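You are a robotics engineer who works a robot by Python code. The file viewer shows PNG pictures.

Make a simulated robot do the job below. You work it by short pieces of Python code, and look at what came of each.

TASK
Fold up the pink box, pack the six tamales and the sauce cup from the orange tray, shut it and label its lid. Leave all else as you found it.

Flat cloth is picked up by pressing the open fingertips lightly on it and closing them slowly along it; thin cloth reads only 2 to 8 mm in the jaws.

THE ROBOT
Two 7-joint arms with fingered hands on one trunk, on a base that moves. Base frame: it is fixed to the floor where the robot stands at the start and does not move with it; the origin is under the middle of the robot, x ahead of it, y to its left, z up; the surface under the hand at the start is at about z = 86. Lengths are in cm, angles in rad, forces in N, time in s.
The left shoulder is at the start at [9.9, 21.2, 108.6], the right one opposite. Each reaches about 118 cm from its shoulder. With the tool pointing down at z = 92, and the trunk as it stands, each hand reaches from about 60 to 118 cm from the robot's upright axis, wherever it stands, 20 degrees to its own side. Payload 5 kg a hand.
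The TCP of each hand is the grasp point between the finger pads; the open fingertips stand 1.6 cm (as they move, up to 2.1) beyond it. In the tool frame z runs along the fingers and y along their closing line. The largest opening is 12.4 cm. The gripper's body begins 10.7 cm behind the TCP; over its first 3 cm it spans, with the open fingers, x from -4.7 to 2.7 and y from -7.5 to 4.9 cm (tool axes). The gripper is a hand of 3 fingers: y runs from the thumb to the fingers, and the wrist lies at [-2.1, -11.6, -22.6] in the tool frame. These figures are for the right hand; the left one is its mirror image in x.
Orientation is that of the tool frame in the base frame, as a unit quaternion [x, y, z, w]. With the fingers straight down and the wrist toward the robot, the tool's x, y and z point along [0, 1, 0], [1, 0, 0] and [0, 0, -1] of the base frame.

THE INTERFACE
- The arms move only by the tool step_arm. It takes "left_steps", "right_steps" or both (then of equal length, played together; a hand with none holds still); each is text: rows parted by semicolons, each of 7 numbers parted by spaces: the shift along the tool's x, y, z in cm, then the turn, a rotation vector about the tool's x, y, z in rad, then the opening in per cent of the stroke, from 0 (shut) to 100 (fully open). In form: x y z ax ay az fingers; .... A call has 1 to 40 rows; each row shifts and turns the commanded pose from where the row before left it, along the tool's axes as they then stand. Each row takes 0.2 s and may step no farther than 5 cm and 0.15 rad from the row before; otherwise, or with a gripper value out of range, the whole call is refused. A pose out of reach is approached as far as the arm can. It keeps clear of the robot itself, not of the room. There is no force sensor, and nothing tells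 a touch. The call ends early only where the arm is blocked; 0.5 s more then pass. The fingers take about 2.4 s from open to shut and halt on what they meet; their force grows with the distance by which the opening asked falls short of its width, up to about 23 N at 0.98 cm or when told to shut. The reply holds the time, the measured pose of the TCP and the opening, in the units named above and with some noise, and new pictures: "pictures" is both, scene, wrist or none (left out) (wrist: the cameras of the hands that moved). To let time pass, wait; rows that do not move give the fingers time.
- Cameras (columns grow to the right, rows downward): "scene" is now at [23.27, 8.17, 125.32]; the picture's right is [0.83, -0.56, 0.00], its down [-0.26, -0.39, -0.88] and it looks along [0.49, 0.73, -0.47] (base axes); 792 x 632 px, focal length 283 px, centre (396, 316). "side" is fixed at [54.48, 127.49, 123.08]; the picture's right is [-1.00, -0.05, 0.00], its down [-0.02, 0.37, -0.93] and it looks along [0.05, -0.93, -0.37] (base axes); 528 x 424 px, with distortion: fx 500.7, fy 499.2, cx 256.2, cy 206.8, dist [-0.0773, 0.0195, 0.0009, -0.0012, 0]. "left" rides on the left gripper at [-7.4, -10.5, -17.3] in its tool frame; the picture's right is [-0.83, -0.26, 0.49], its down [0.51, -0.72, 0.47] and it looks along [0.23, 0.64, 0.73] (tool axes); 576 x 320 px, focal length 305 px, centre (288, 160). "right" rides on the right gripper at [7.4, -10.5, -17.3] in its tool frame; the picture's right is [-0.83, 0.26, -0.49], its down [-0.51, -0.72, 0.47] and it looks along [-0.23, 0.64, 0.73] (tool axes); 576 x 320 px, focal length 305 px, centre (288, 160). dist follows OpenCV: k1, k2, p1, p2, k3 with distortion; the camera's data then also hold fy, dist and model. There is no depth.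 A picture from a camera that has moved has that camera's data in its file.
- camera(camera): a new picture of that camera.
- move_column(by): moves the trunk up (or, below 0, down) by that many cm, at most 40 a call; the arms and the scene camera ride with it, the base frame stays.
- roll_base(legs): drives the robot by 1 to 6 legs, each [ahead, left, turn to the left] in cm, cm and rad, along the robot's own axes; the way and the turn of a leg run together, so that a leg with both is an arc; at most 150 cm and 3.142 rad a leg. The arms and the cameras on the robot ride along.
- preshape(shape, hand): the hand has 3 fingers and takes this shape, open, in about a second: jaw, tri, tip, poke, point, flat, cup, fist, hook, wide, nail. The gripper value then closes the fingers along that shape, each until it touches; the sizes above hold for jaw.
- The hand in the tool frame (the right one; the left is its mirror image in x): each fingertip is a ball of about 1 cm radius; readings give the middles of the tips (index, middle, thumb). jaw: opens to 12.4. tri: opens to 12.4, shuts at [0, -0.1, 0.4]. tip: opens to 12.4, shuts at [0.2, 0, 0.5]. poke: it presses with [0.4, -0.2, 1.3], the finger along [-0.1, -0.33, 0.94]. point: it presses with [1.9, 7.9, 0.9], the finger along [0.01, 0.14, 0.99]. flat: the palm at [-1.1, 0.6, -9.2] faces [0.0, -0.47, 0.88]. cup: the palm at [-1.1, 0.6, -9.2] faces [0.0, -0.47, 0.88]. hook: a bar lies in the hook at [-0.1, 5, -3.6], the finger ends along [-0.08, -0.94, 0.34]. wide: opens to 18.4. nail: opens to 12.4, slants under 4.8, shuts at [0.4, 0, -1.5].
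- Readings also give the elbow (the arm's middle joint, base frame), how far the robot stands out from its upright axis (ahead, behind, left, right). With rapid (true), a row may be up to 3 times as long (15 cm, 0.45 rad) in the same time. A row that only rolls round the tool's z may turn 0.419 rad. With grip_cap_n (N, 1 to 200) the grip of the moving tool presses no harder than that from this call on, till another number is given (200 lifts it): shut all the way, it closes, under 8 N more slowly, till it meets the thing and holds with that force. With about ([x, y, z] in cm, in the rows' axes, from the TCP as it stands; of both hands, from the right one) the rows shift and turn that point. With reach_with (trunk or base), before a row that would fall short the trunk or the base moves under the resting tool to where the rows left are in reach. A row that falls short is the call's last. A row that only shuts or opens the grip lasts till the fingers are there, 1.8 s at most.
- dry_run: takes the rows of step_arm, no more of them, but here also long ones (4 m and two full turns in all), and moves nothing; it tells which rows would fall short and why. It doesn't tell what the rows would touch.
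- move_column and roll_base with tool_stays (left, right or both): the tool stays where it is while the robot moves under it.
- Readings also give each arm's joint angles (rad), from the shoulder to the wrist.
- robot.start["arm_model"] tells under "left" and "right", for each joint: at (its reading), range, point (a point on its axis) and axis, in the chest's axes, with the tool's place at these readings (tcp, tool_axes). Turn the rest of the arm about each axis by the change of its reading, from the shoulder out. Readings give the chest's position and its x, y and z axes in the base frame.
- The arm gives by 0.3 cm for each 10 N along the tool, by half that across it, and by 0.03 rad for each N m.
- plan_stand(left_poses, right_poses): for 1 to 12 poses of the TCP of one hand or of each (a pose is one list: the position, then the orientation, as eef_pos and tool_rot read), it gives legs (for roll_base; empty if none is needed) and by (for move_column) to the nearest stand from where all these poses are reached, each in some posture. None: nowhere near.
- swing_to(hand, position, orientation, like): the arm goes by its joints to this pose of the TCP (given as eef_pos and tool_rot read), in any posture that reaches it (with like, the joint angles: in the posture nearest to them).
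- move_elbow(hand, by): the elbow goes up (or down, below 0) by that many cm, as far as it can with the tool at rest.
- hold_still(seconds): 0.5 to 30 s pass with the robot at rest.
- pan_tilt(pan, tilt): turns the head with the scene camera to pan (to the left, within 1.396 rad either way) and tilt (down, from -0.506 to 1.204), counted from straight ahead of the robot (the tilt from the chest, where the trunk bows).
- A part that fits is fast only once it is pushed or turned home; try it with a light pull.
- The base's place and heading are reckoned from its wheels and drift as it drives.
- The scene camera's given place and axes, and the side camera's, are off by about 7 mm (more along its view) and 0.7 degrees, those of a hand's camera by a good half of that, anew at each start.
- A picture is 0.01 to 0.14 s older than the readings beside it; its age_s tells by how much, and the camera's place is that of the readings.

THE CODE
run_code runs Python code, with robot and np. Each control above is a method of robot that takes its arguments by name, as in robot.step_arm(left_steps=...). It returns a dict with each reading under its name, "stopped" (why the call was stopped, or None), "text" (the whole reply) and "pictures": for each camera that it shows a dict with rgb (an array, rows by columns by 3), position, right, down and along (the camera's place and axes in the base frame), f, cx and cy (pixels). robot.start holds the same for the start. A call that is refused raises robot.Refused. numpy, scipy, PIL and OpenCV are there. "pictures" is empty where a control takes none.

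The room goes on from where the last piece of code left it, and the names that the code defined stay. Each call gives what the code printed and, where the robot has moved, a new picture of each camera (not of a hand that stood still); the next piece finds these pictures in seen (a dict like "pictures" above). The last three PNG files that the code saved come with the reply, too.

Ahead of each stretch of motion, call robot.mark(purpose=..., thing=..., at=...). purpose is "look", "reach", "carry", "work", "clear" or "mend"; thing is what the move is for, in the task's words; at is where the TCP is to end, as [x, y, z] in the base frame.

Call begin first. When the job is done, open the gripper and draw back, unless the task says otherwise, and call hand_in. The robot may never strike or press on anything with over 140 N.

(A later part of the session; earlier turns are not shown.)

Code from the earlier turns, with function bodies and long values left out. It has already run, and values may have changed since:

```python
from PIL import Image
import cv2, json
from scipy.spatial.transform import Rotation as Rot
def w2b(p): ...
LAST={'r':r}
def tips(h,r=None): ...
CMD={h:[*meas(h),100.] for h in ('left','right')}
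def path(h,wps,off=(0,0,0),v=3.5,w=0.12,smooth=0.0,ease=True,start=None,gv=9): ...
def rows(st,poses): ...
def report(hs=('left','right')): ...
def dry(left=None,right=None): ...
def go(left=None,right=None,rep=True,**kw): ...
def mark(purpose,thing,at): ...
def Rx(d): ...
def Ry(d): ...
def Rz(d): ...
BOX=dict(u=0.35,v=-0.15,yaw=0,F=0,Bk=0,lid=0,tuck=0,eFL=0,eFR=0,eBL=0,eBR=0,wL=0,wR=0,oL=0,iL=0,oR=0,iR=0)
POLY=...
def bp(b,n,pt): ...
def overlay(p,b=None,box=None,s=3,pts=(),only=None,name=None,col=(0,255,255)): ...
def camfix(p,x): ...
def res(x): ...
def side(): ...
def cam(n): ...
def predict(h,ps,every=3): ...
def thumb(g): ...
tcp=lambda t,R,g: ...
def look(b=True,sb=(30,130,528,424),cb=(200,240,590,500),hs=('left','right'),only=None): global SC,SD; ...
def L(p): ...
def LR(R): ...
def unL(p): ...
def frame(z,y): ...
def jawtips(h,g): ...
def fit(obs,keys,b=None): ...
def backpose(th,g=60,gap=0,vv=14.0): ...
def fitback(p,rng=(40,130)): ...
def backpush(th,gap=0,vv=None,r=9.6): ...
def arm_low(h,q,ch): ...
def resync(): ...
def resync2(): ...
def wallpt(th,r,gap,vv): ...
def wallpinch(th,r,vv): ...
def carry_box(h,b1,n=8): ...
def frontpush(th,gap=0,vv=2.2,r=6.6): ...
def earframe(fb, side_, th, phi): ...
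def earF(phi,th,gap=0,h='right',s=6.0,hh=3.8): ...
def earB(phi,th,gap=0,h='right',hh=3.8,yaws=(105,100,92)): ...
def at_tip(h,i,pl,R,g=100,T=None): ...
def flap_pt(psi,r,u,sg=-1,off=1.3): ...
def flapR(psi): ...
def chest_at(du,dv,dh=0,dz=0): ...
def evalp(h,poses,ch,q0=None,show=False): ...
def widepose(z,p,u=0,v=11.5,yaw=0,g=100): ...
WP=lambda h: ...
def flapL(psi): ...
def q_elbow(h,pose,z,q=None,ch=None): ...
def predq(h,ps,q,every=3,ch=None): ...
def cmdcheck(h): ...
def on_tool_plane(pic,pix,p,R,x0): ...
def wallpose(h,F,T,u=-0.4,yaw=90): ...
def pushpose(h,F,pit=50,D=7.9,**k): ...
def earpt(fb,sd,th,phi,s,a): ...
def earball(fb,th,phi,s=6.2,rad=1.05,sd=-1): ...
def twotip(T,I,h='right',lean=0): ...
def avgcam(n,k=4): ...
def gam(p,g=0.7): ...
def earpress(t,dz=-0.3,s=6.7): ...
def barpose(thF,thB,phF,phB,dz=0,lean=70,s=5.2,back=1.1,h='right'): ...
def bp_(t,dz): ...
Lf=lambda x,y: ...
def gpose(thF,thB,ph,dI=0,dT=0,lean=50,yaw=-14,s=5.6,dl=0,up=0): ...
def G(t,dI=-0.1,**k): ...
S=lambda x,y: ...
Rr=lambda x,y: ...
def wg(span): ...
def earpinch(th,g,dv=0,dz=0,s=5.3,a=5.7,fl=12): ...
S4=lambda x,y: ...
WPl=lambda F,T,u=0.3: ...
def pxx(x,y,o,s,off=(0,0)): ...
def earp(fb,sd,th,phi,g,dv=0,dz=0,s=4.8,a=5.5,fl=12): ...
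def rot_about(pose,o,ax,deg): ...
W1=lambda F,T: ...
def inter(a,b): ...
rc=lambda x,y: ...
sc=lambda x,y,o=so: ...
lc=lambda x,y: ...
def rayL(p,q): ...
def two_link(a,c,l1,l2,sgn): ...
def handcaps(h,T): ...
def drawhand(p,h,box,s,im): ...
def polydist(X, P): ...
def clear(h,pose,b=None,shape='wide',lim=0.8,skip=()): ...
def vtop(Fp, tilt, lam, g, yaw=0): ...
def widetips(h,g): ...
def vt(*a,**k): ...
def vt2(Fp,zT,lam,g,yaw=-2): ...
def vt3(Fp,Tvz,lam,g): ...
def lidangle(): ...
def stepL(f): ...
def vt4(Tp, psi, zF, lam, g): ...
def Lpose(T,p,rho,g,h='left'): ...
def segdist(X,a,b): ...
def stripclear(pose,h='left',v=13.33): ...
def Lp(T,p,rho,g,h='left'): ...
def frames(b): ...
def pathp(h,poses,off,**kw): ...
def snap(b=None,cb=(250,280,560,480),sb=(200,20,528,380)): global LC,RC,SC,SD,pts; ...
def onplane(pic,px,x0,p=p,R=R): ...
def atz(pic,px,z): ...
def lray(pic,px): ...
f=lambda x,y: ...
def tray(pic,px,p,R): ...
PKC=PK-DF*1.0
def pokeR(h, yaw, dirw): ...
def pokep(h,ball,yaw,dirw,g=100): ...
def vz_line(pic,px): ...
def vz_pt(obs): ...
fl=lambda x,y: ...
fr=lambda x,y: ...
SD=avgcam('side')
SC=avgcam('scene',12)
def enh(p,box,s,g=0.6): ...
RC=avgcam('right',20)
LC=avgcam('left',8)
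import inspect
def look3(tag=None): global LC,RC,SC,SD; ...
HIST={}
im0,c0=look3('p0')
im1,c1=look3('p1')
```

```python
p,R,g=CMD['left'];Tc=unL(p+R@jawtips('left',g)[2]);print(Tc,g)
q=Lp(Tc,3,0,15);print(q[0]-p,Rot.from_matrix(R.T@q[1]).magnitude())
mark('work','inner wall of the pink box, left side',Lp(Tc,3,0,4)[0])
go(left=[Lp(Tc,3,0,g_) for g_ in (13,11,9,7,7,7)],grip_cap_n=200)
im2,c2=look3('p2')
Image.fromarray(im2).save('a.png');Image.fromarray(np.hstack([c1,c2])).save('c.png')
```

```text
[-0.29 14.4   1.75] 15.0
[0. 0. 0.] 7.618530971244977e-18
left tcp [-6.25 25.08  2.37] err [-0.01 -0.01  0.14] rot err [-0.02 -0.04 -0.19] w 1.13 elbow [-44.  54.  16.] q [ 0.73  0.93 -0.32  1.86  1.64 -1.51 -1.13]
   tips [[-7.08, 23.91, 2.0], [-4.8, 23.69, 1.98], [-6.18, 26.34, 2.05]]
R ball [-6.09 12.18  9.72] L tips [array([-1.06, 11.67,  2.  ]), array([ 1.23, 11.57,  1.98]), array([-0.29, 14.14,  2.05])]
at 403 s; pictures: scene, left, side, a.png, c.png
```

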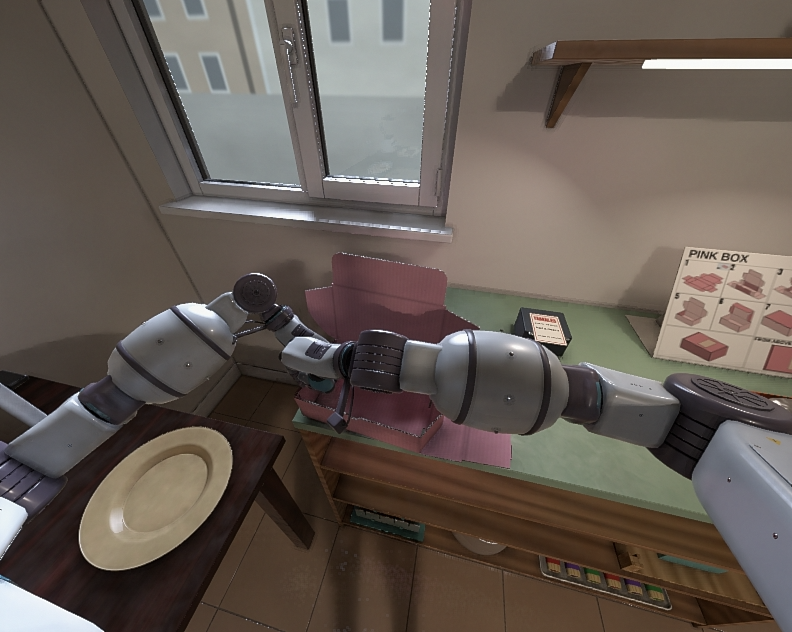

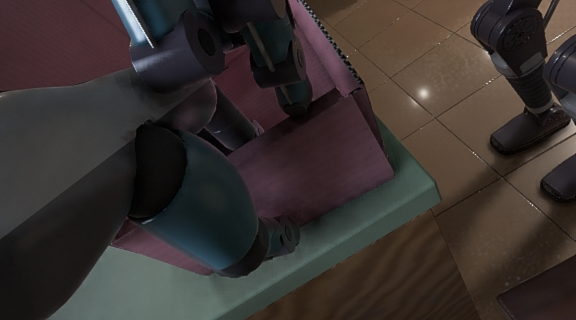

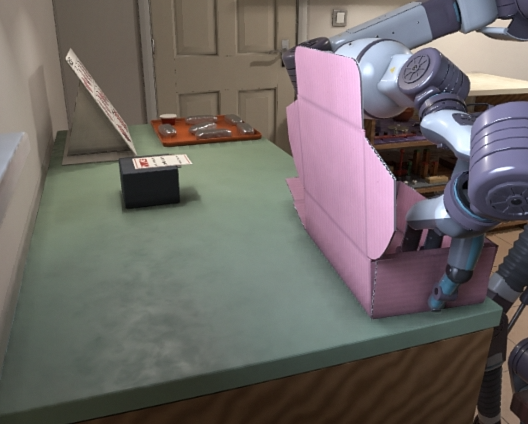

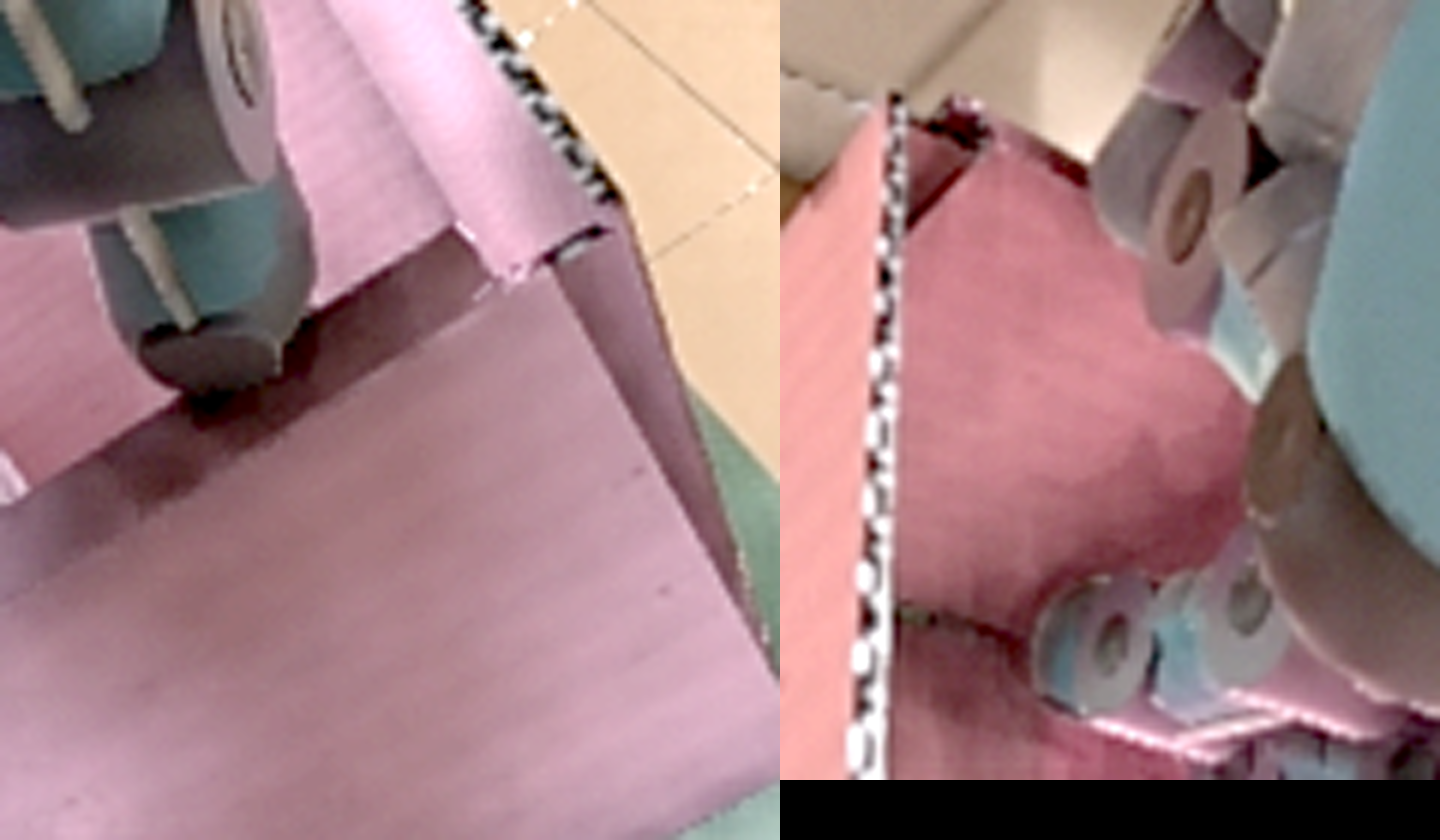

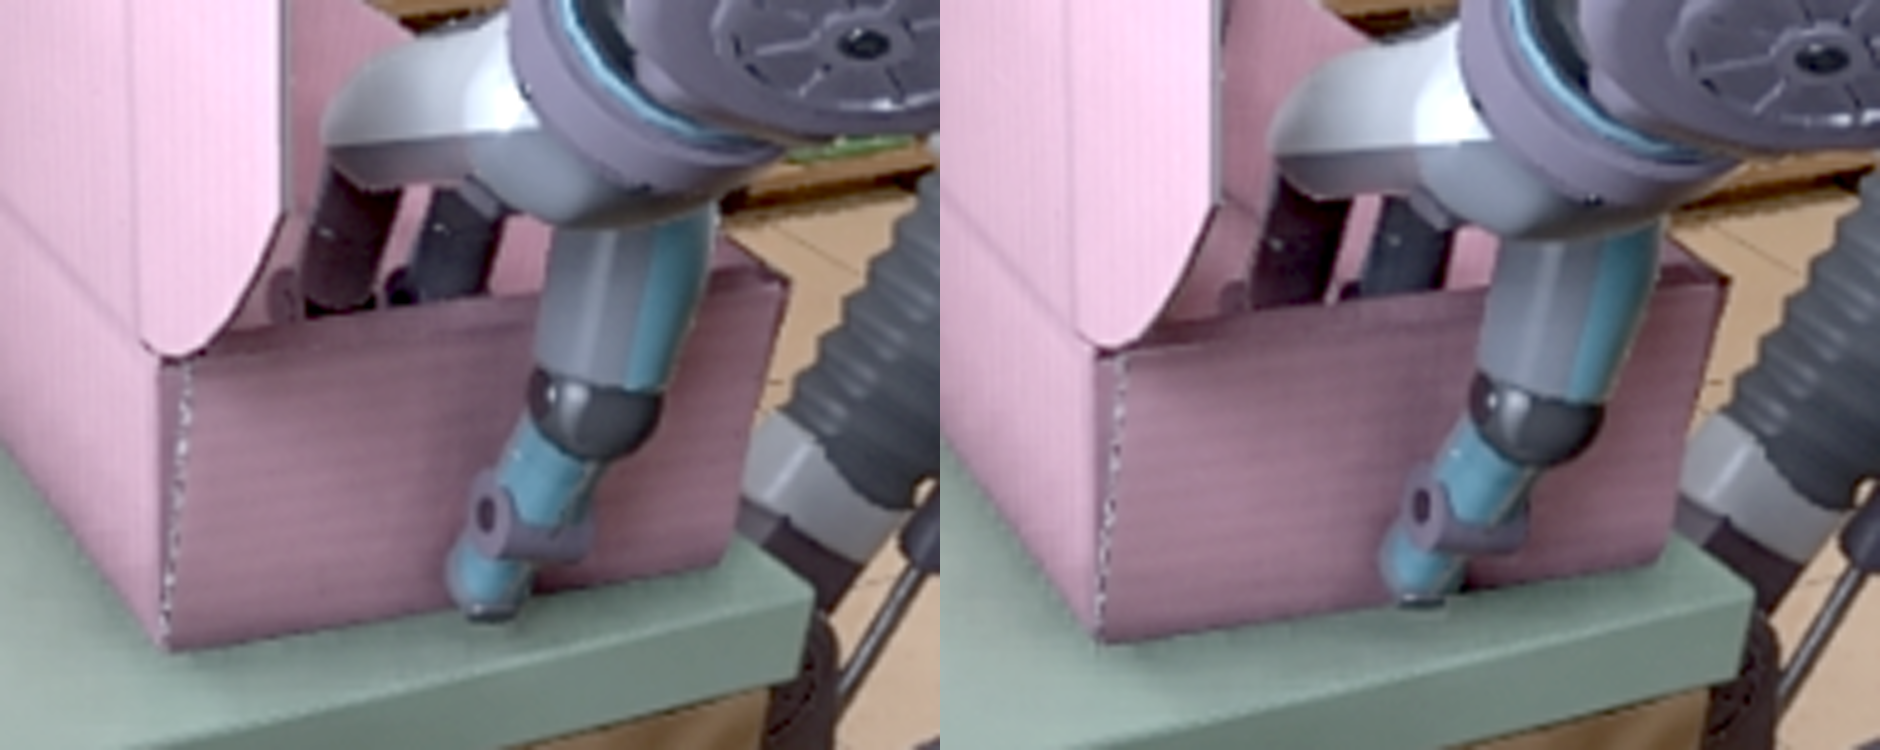

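```python
Tc2=Tc+np.array([0,0.1,0])
go(left=[Lp(Tc2,3,0,g_) for g_ in (4,4,4,4)])
im3,c3=look3('p3')
Image.fromarray(im3).save('a.png')
Image.fromarray(np.hstack([enh(HIST[k][2],(228,275,288,320),10) for k in ('p1','p2','p3')])).save('b.png')
```

```text
left tcp [-6.24 25.14  2.22] err [-0.01 -0.23 -0.  ] rot err [-0.02 -0.05 -0.3 ] w 1.02 elbow [-44.  53.  16.] q [ 0.72  0.93 -0.31  1.86  1.65 -1.52 -1.13]
   tips [[-7.08, 23.89, 1.89], [-4.7, 23.71, 1.86], [-6.17, 26.31, 2.01]]
R ball [-6.22 12.09  9.72] L tips [array([-1.06, 11.65,  1.89]), array([ 1.32, 11.59,  1.86]), array([-0.27, 14.11,  2.01])]
at 404 s; pictures: scene, side, a.png, b.png
```

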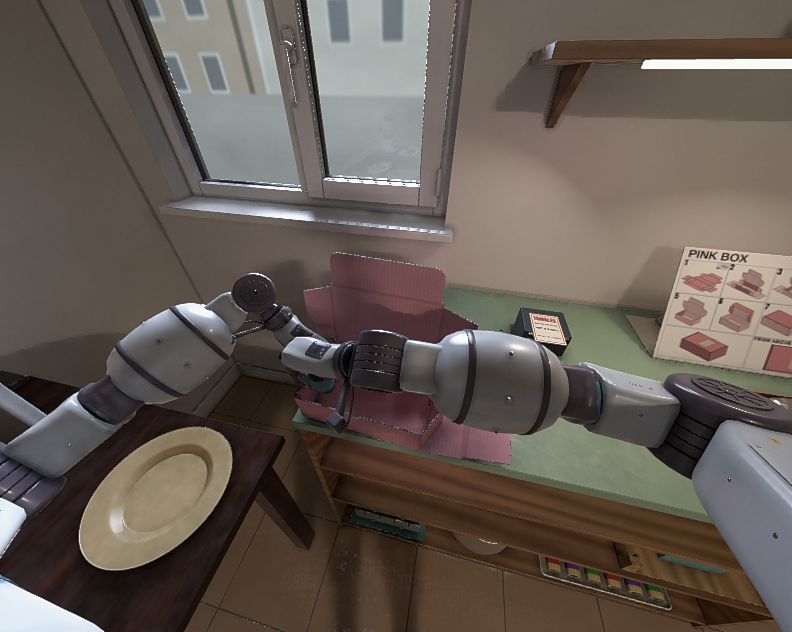

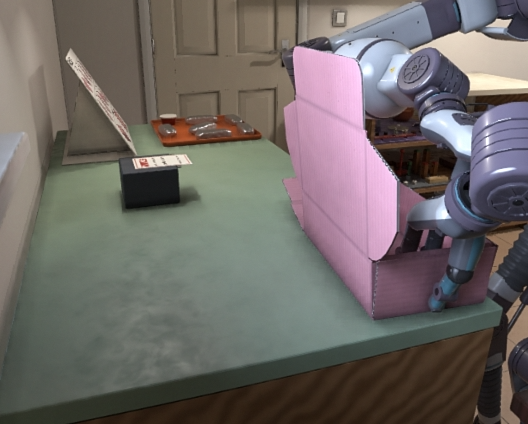

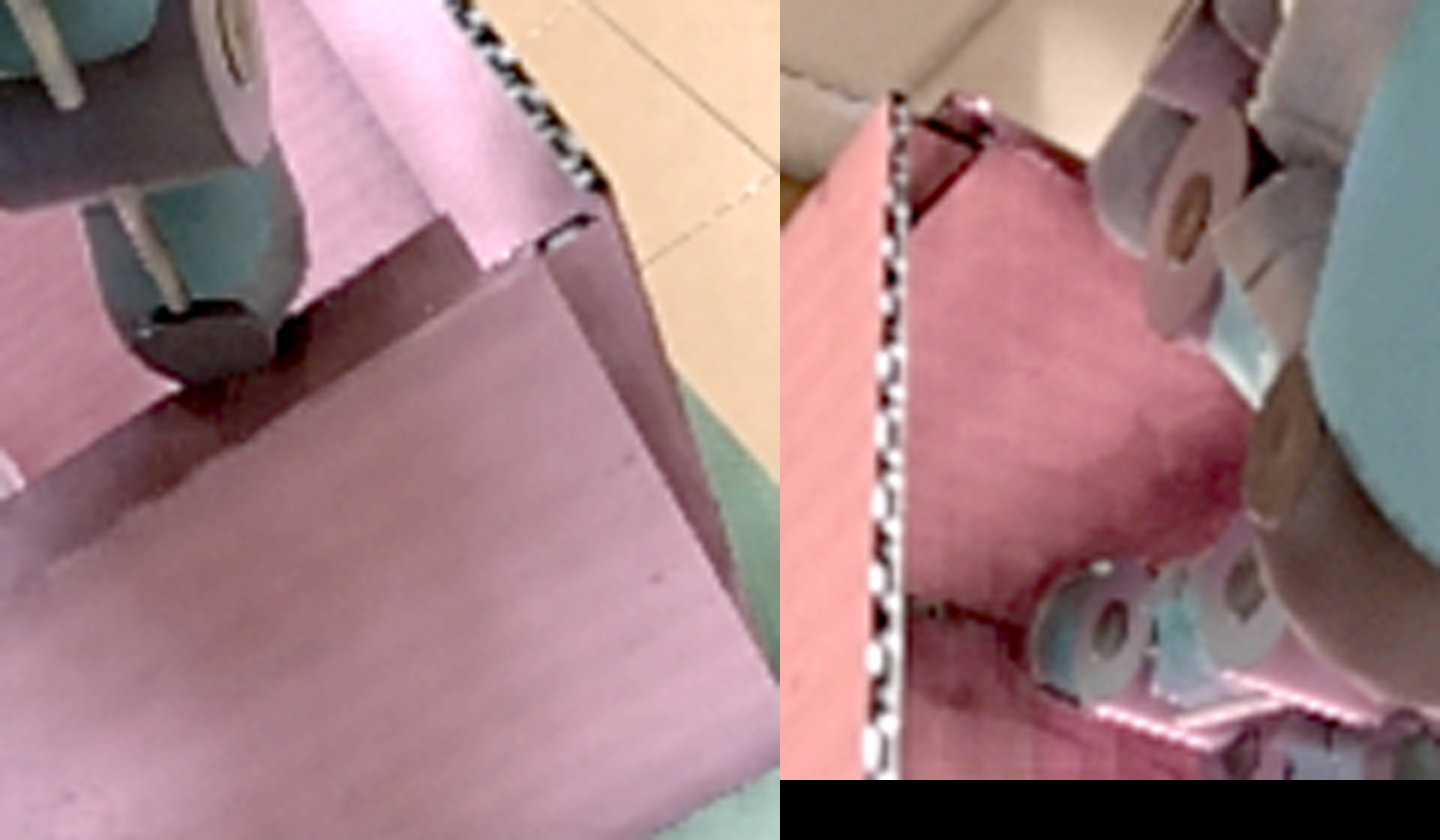

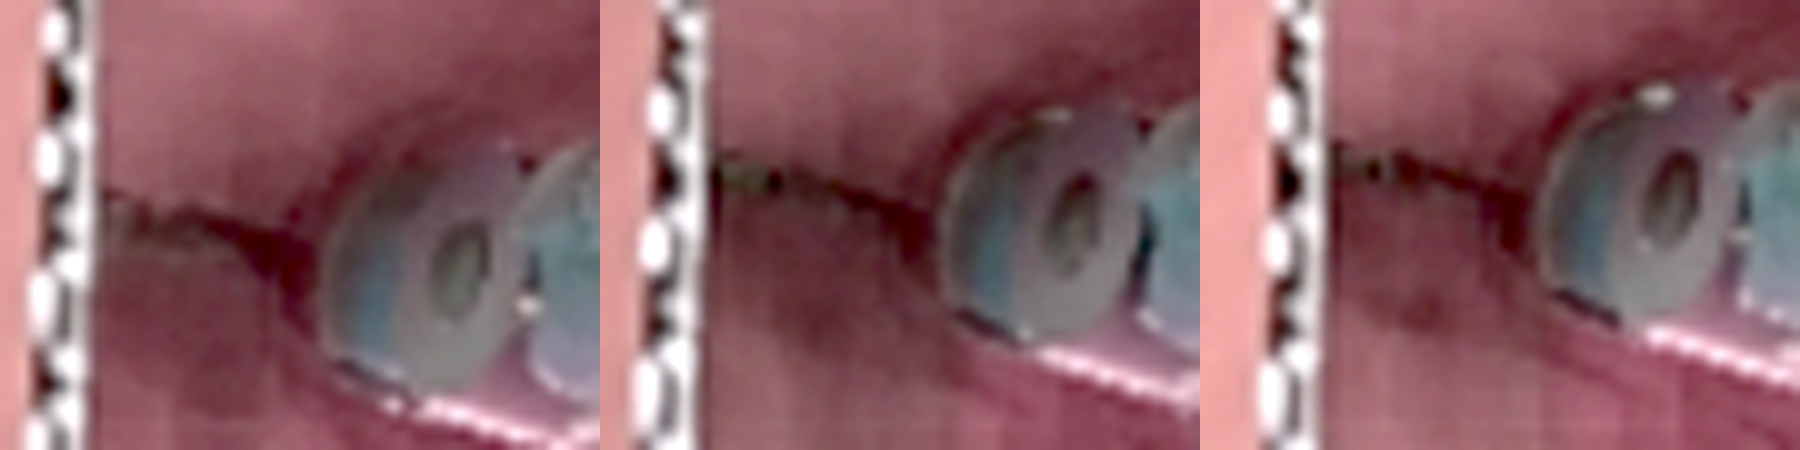

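```python
print({k:np.round(v,2).tolist() for k,v in POLY.items() if k in('eFL','oL','sL','iL','F','floor')})
def avgN(c,n=24):
    ps=[robot.camera(camera=c)['pictures'][c] for _ in range(n)]
    p=dict(ps[0]);p['rgbf']=np.mean([q['rgb'].astype(float) for q in ps],0);p['rgb']=p['rgbf'].round().astype(np.uint8)
    for k in ('position','right','down','along'): p[k]=np.mean([q[k] for q in ps],0)
    return p
RC2=avgN('right');LC2=avgN('left')
print('R cam local',unL(w2b(RC2['position'])).round(1),'L cam',unL(w2b(LC2['position'])).round(1))
def enhf(p,box,s,g=0.6):
    im=p['rgbf'][box[1]:box[3],box[0]:box[2]];lo,hi=np.percentile(im,0.5),np.percentile(im,99)
    im=(np.clip((im-lo)/(hi-lo),0,1)**g*255).astype(np.uint8);return cv2.resize(im,None,fx=s,fy=s,interpolation=cv2.INTER_CUBIC)
Image.fromarray(np.hstack([enhf(RC2,(228,275,278,320),16),enhf(RC2,(228,195,278,240),16)])).save('a.png')
Image.fromarray(enhf(LC2,(310,65,380,125),16)).save('b.png')
Image.fromarray(enh(SC,(400,345,520,470),9)).save('c.png')
```

```text
{'floor': [[-8.2, -13.75], [8.2, -13.75], [8.2, 13.75], [-8.2, 13.75]], 'F': [[0.0, -13.45], [-8.3, -13.45], [-8.3, -1.0], [-7.3, 0.0], [-8.3, 1.0], [-8.3, 13.45], [0.0, 13.45]], 'eFL': [[-0.25, 0.0], [-0.25, 7.7], [-6.6, 7.7], [-7.6, 5.3], [-8.0, 0.0]], 'oL': [[-8.2, 0.0], [8.2, 0.0], [8.2, 8.3], [-8.2, 8.3]], 'sL': [[-7.9, 0.0], [7.9, 0.0], [7.9, 0.85], [-7.9, 0.85]], 'iL': [[-7.9, 0.0], [7.9, 0.0], [7.6, 8.15], [-7.6, 8.15]]}
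R cam local [-17.5  -1.9  21.1] L cam [-7.5 24.3 18.9]
at 404 s; pictures: a.png, b.png, c.png
```

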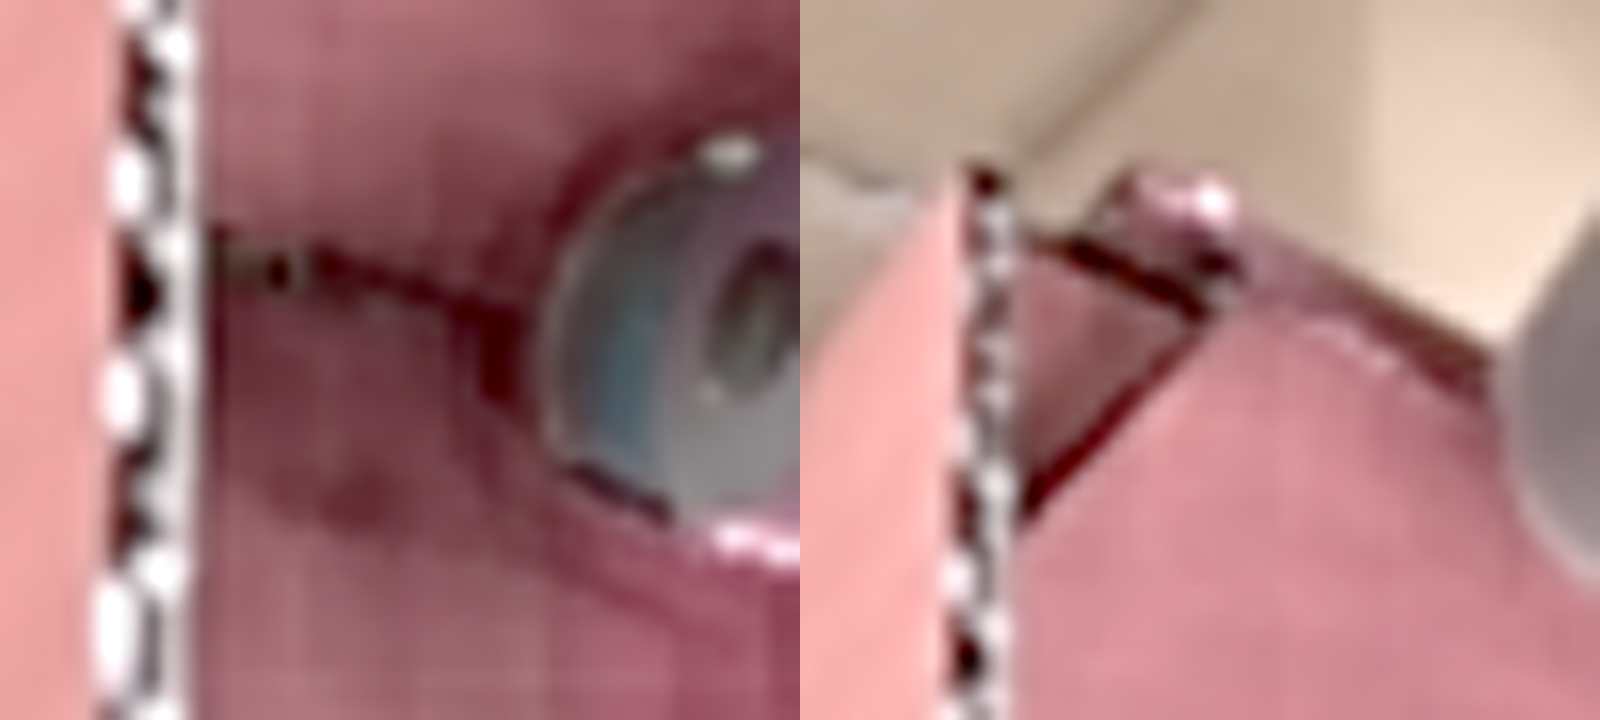

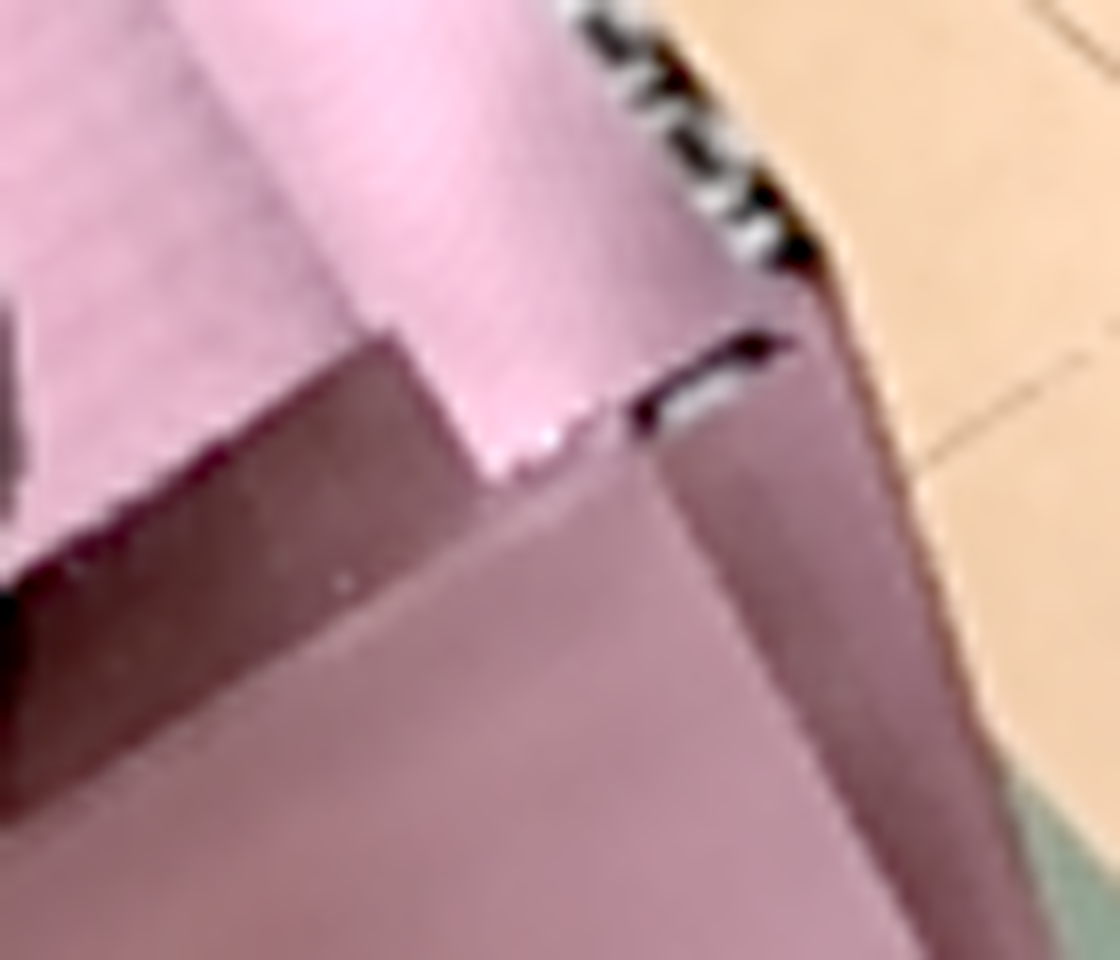

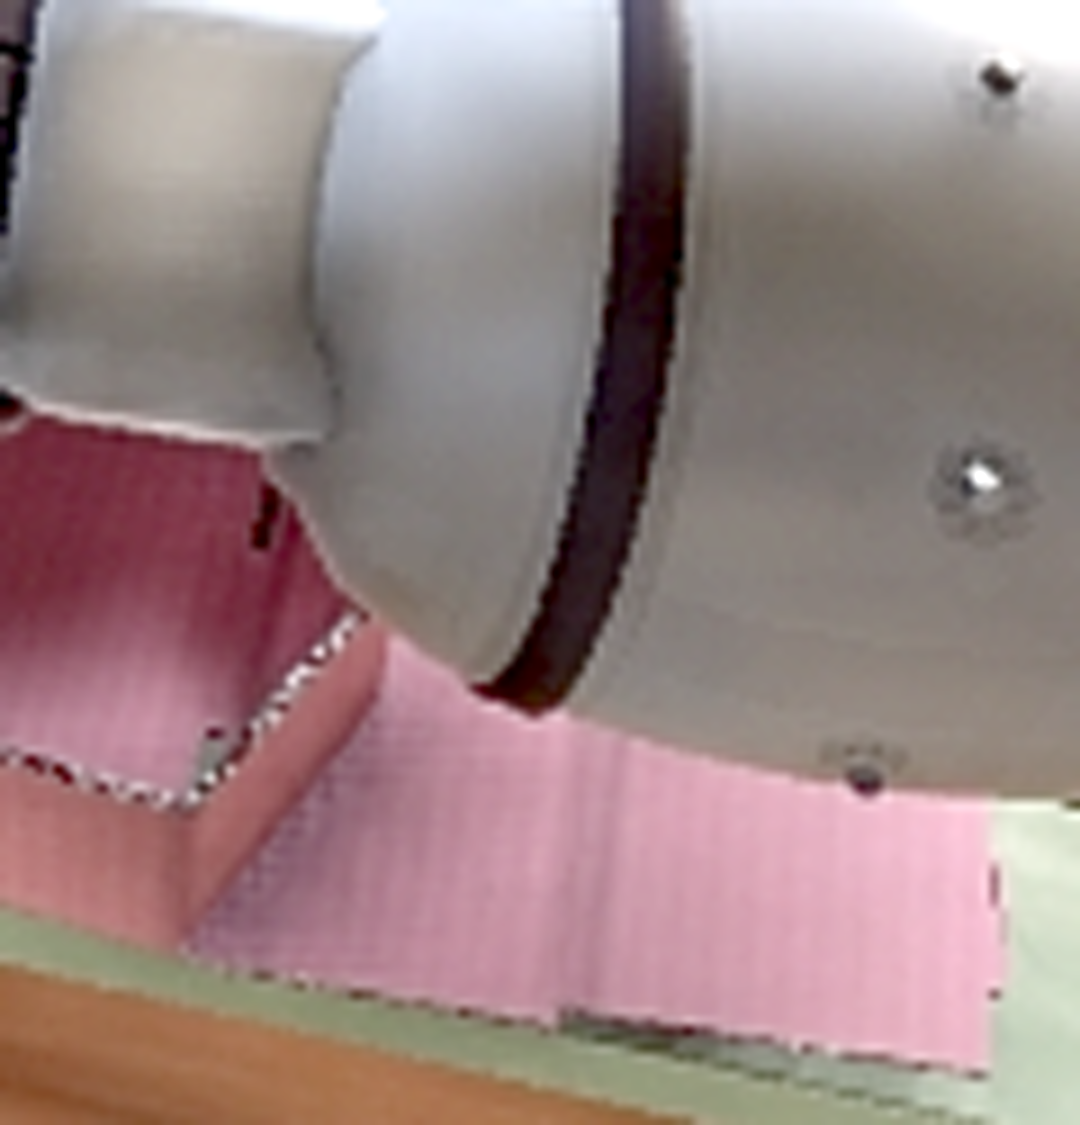

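```python
for k,pts_ in {'p0':[(860,660),(920,680),(1000,710)],'p1':[(895,630),(930,640),(1000,665)],'p2':[(905,607),(940,613),(1020,640)],'p3':[(912,603),(950,610),(1020,630)]}.items():
    P_=HIST[k][2]
    print(k,[np.round(atz(P_,pxx(x-780,y,(220,190),6,(-1.5,-4)),0.3),2) for x,y in pts_])
ims=[]
for k in ('p0','p1','p2','p3'):
    x=HIST[k][2]['rgb'][280:312,232:272].astype(float)
    gr=(x[...,1]-0.62*x[...,0]);gr=np.clip((gr-np.median(gr))*14+80,0,255)
    ims.append(np.vstack([enh(HIST[k][2],(232,280,272,312),12),cv2.resize(np.dstack([gr]*3).astype(np.uint8),None,fx=12,fy=12,interpolation=cv2.INTER_CUBIC)]))
Image.fromarray(np.hstack(ims)).save('a.png')
```

```text
p0 [array([-9.46, 24.32,  0.3 ]), array([-8.44, 24.24,  0.3 ]), array([-7.02, 24.08,  0.3 ])]
p1 [array([-9.29, 24.16,  0.3 ]), array([-8.69, 24.14,  0.3 ]), array([-7.44, 24.04,  0.3 ])]
p2 [array([-9.15, 24.99,  0.3 ]), array([-8.53, 25.04,  0.3 ]), array([-7.08, 24.94,  0.3 ])]
p3 [array([-9.12, 25.07,  0.3 ]), array([-8.44, 25.11,  0.3 ]), array([-7.16, 25.09,  0.3 ])]
at 404 s; pictures: a.png
```

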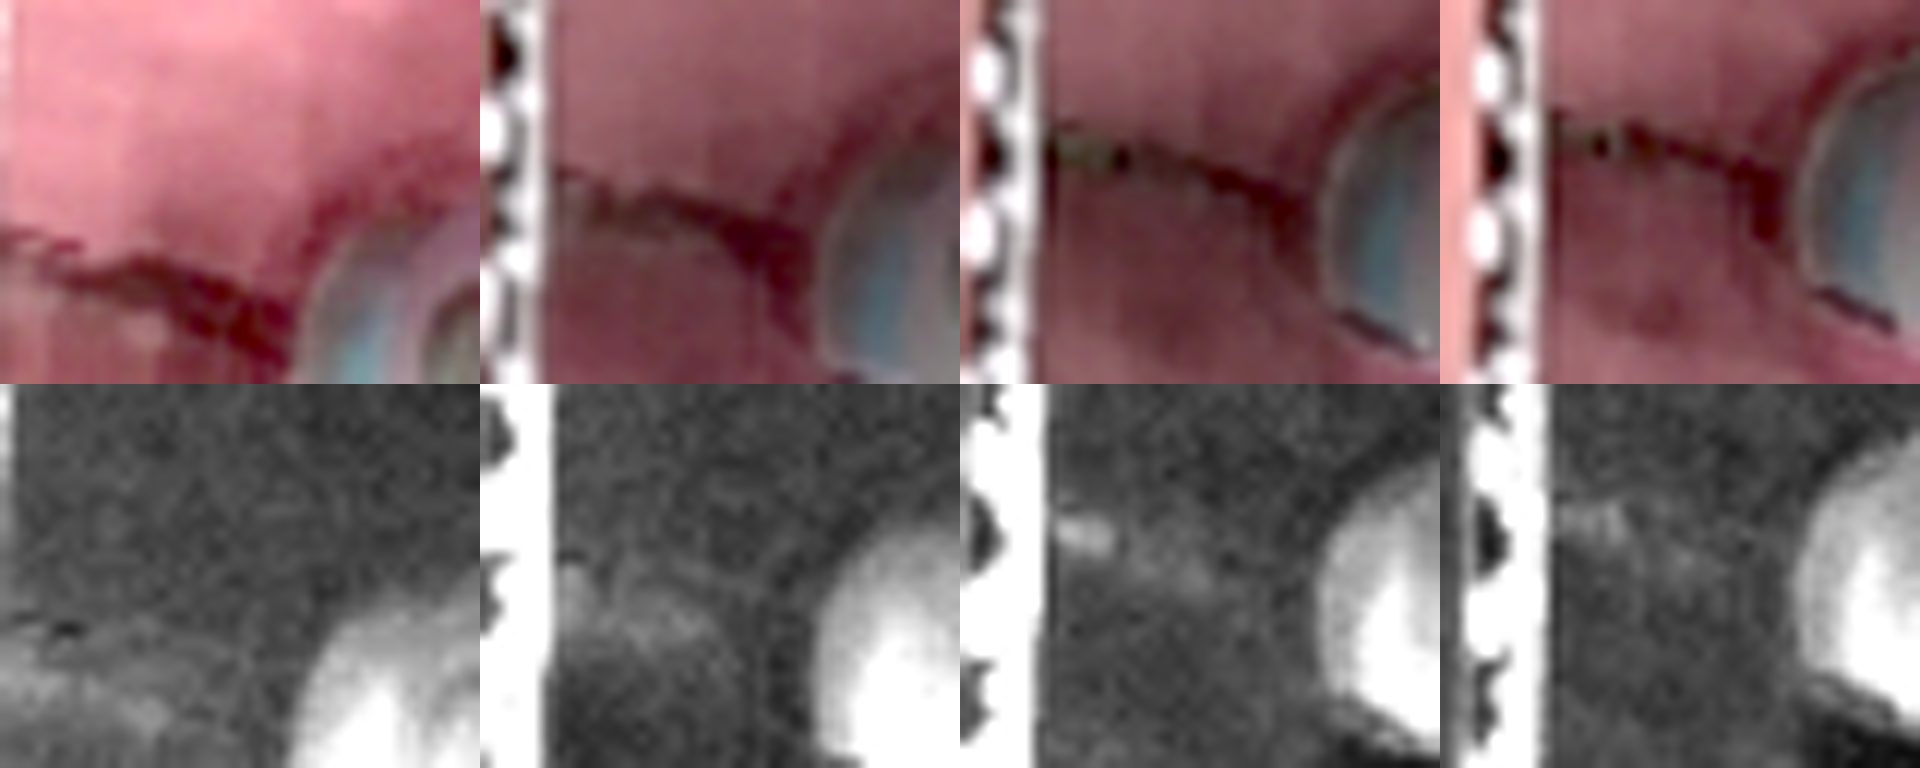

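```python
from scipy.ndimage import map_coordinates
def prof(p,a,b,half=14,n=30):
    a=np.array(a,float);b=np.array(b,float);d=(b-a)/np.linalg.norm(b-a);nn=np.array([-d[1],d[0]])
    s=np.arange(-half,half,0.25);im=p['rgb'].astype(float).mean(2)
    P=a[None,None]+(b-a)[None,None]*np.linspace(0,1,n)[:,None,None]+nn[None,None]*s[None,:,None]
    return s,map_coordinates(im,[P[...,1],P[...,0]],order=1).mean(0)
W_,H__=1500,900;cv=np.full((H__,W_,3),255,np.uint8);cols=[(0,0,0),(255,0,0),(0,160,0),(0,0,255)]
segL={'p0':((330,430),(500,330)),'p1':((350,425),(500,335)),'p2':((330,385),(480,297)),'p3':((320,375),(465,290))}
segR={'p0':((1000,145),(1090,185)),'p1':((1010,97),(1090,135)),'p2':((1010,135),(1080,170)),'p3':((1010,133),(1080,168))}
for c,k in zip(cols,segL):
    a,b=[pxx(x,y,(260,50),6) for x,y in segL[k]];s,y=prof(HIST[k][3],a,b,half=20)
    cv2.polylines(cv,[np.c_[(s+20)*18,850-y*6].astype(np.int32)],False,c,2)
    a,b=[pxx(x-780,y,(220,190),6) for x,y in segR[k]];s,y=prof(HIST[k][2],a,b,half=12)
    cv2.polylines(cv,[np.c_[760+(s+12)*30,850-y*6].astype(np.int32)],False,c,2)
for i in range(0,41,2): cv2.line(cv,(i*18,860),(i*18,880 if i%10 else 900),(0,0,0))
for i in range(0,25): cv2.line(cv,(760+i*30,860),(760+i*30,880 if i%4 else 900),(0,0,0))
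Image.fromarray(cv).save('a.png')
Image.fromarray(np.hstack([enh(HIST[k][2],(228,192,278,240),10) for k in ('p0','p1','p2','p3')])).save('b.png')
```

```text
at 404 s; pictures: a.png, b.png
```

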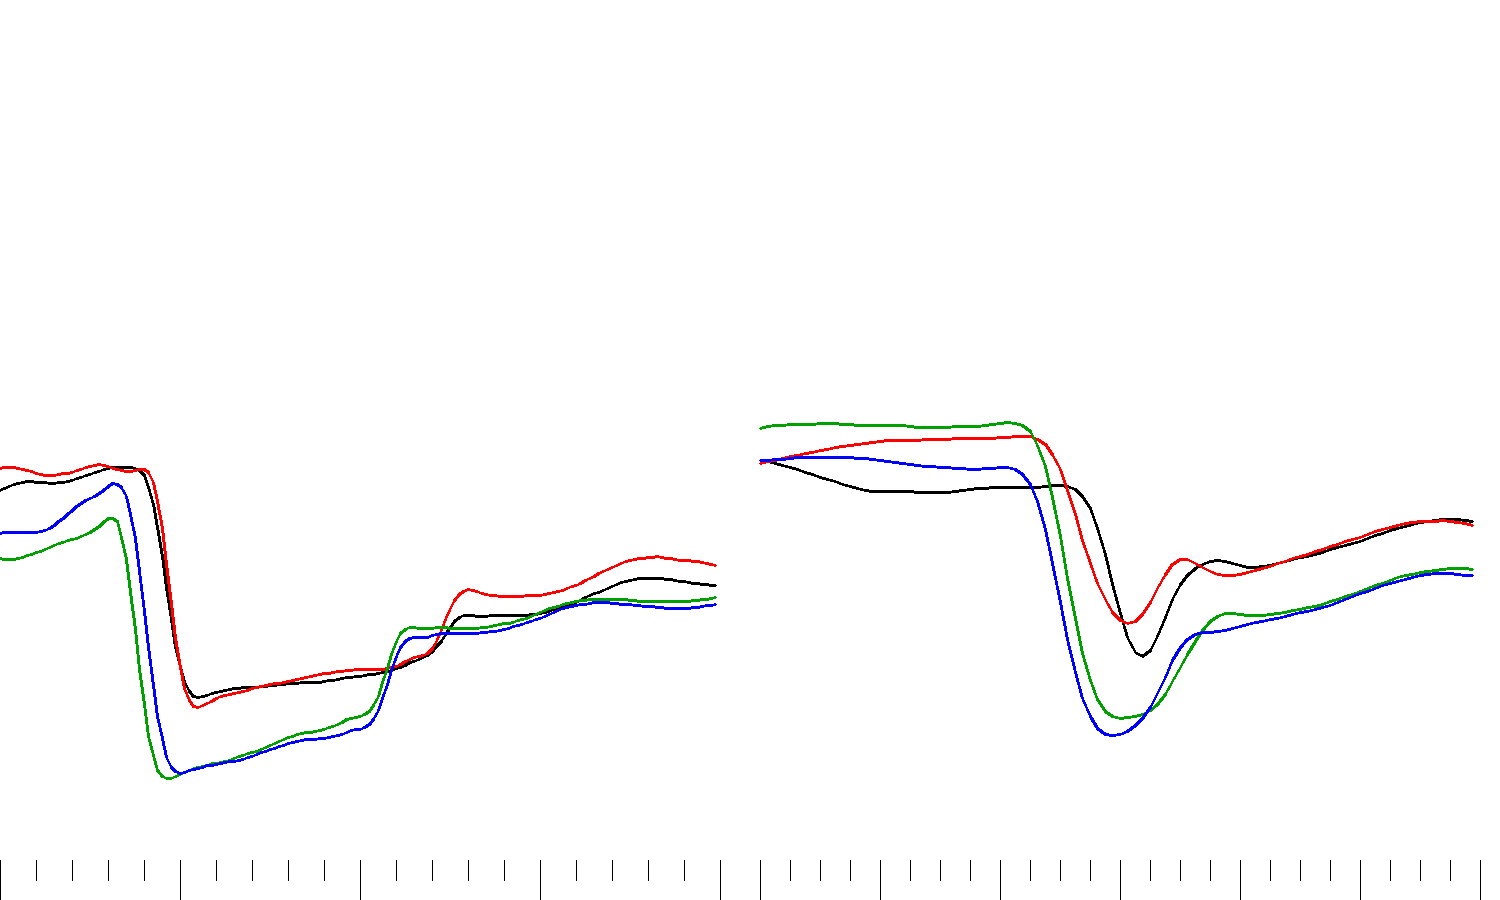

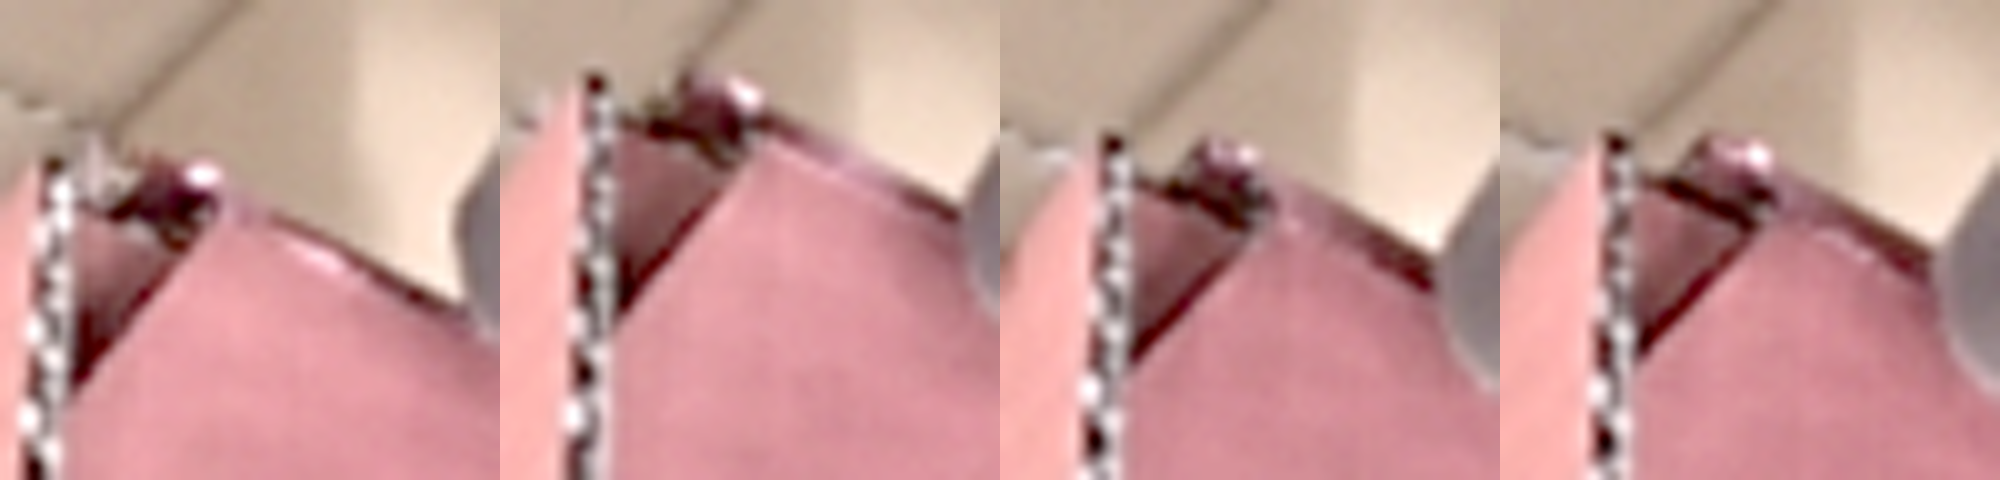

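```python
def widths(k,sl=None,sr=None):
    pass
mark('work','top of the left side wall of the pink box',L(np.array([-5.9,12.25,8.2])))
go(right=pathp('right',[pokep('right',(-5.95,12.2,8.2),78,(0.22,0,-1))],PKC,v=0.25))
im4,c4=look3('p4')
Image.fromarray(im4).save('a.png')
Image.fromarray(np.vstack([np.hstack([enh(HIST[k][2],(228,192,278,240),10) for k in ('p1','p2','p3','p4')]),np.hstack([enh(HIST[k][2],(228,272,278,320),10) for k in ('p1','p2','p3','p4')])])).save('b.png')
Image.fromarray(np.hstack([c3,c4])).save('c.png')
```

```text
right tcp [-11.81  24.43   9.95] err [-0.26  0.11  1.41] rot err [ 1.19  0.04 -0.02] w 0.0 elbow [-14. -39.  24.] q [ 1.55  0.33 -1.54  2.04  0.59 -0.73  0.56]
   tips [[-12.24, 24.64, 9.59], [-11.73, 21.73, 15.1], [-13.78, 22.58, 14.28]]
R ball [-6.25 12.13  9.59] L tips [array([-1.19, 11.66,  1.84]), array([ 1.28, 11.69,  1.86]), array([-0.27, 14.24,  1.95])]
at 406 s; pictures: scene, right, side, a.png, b.png, c.png
```

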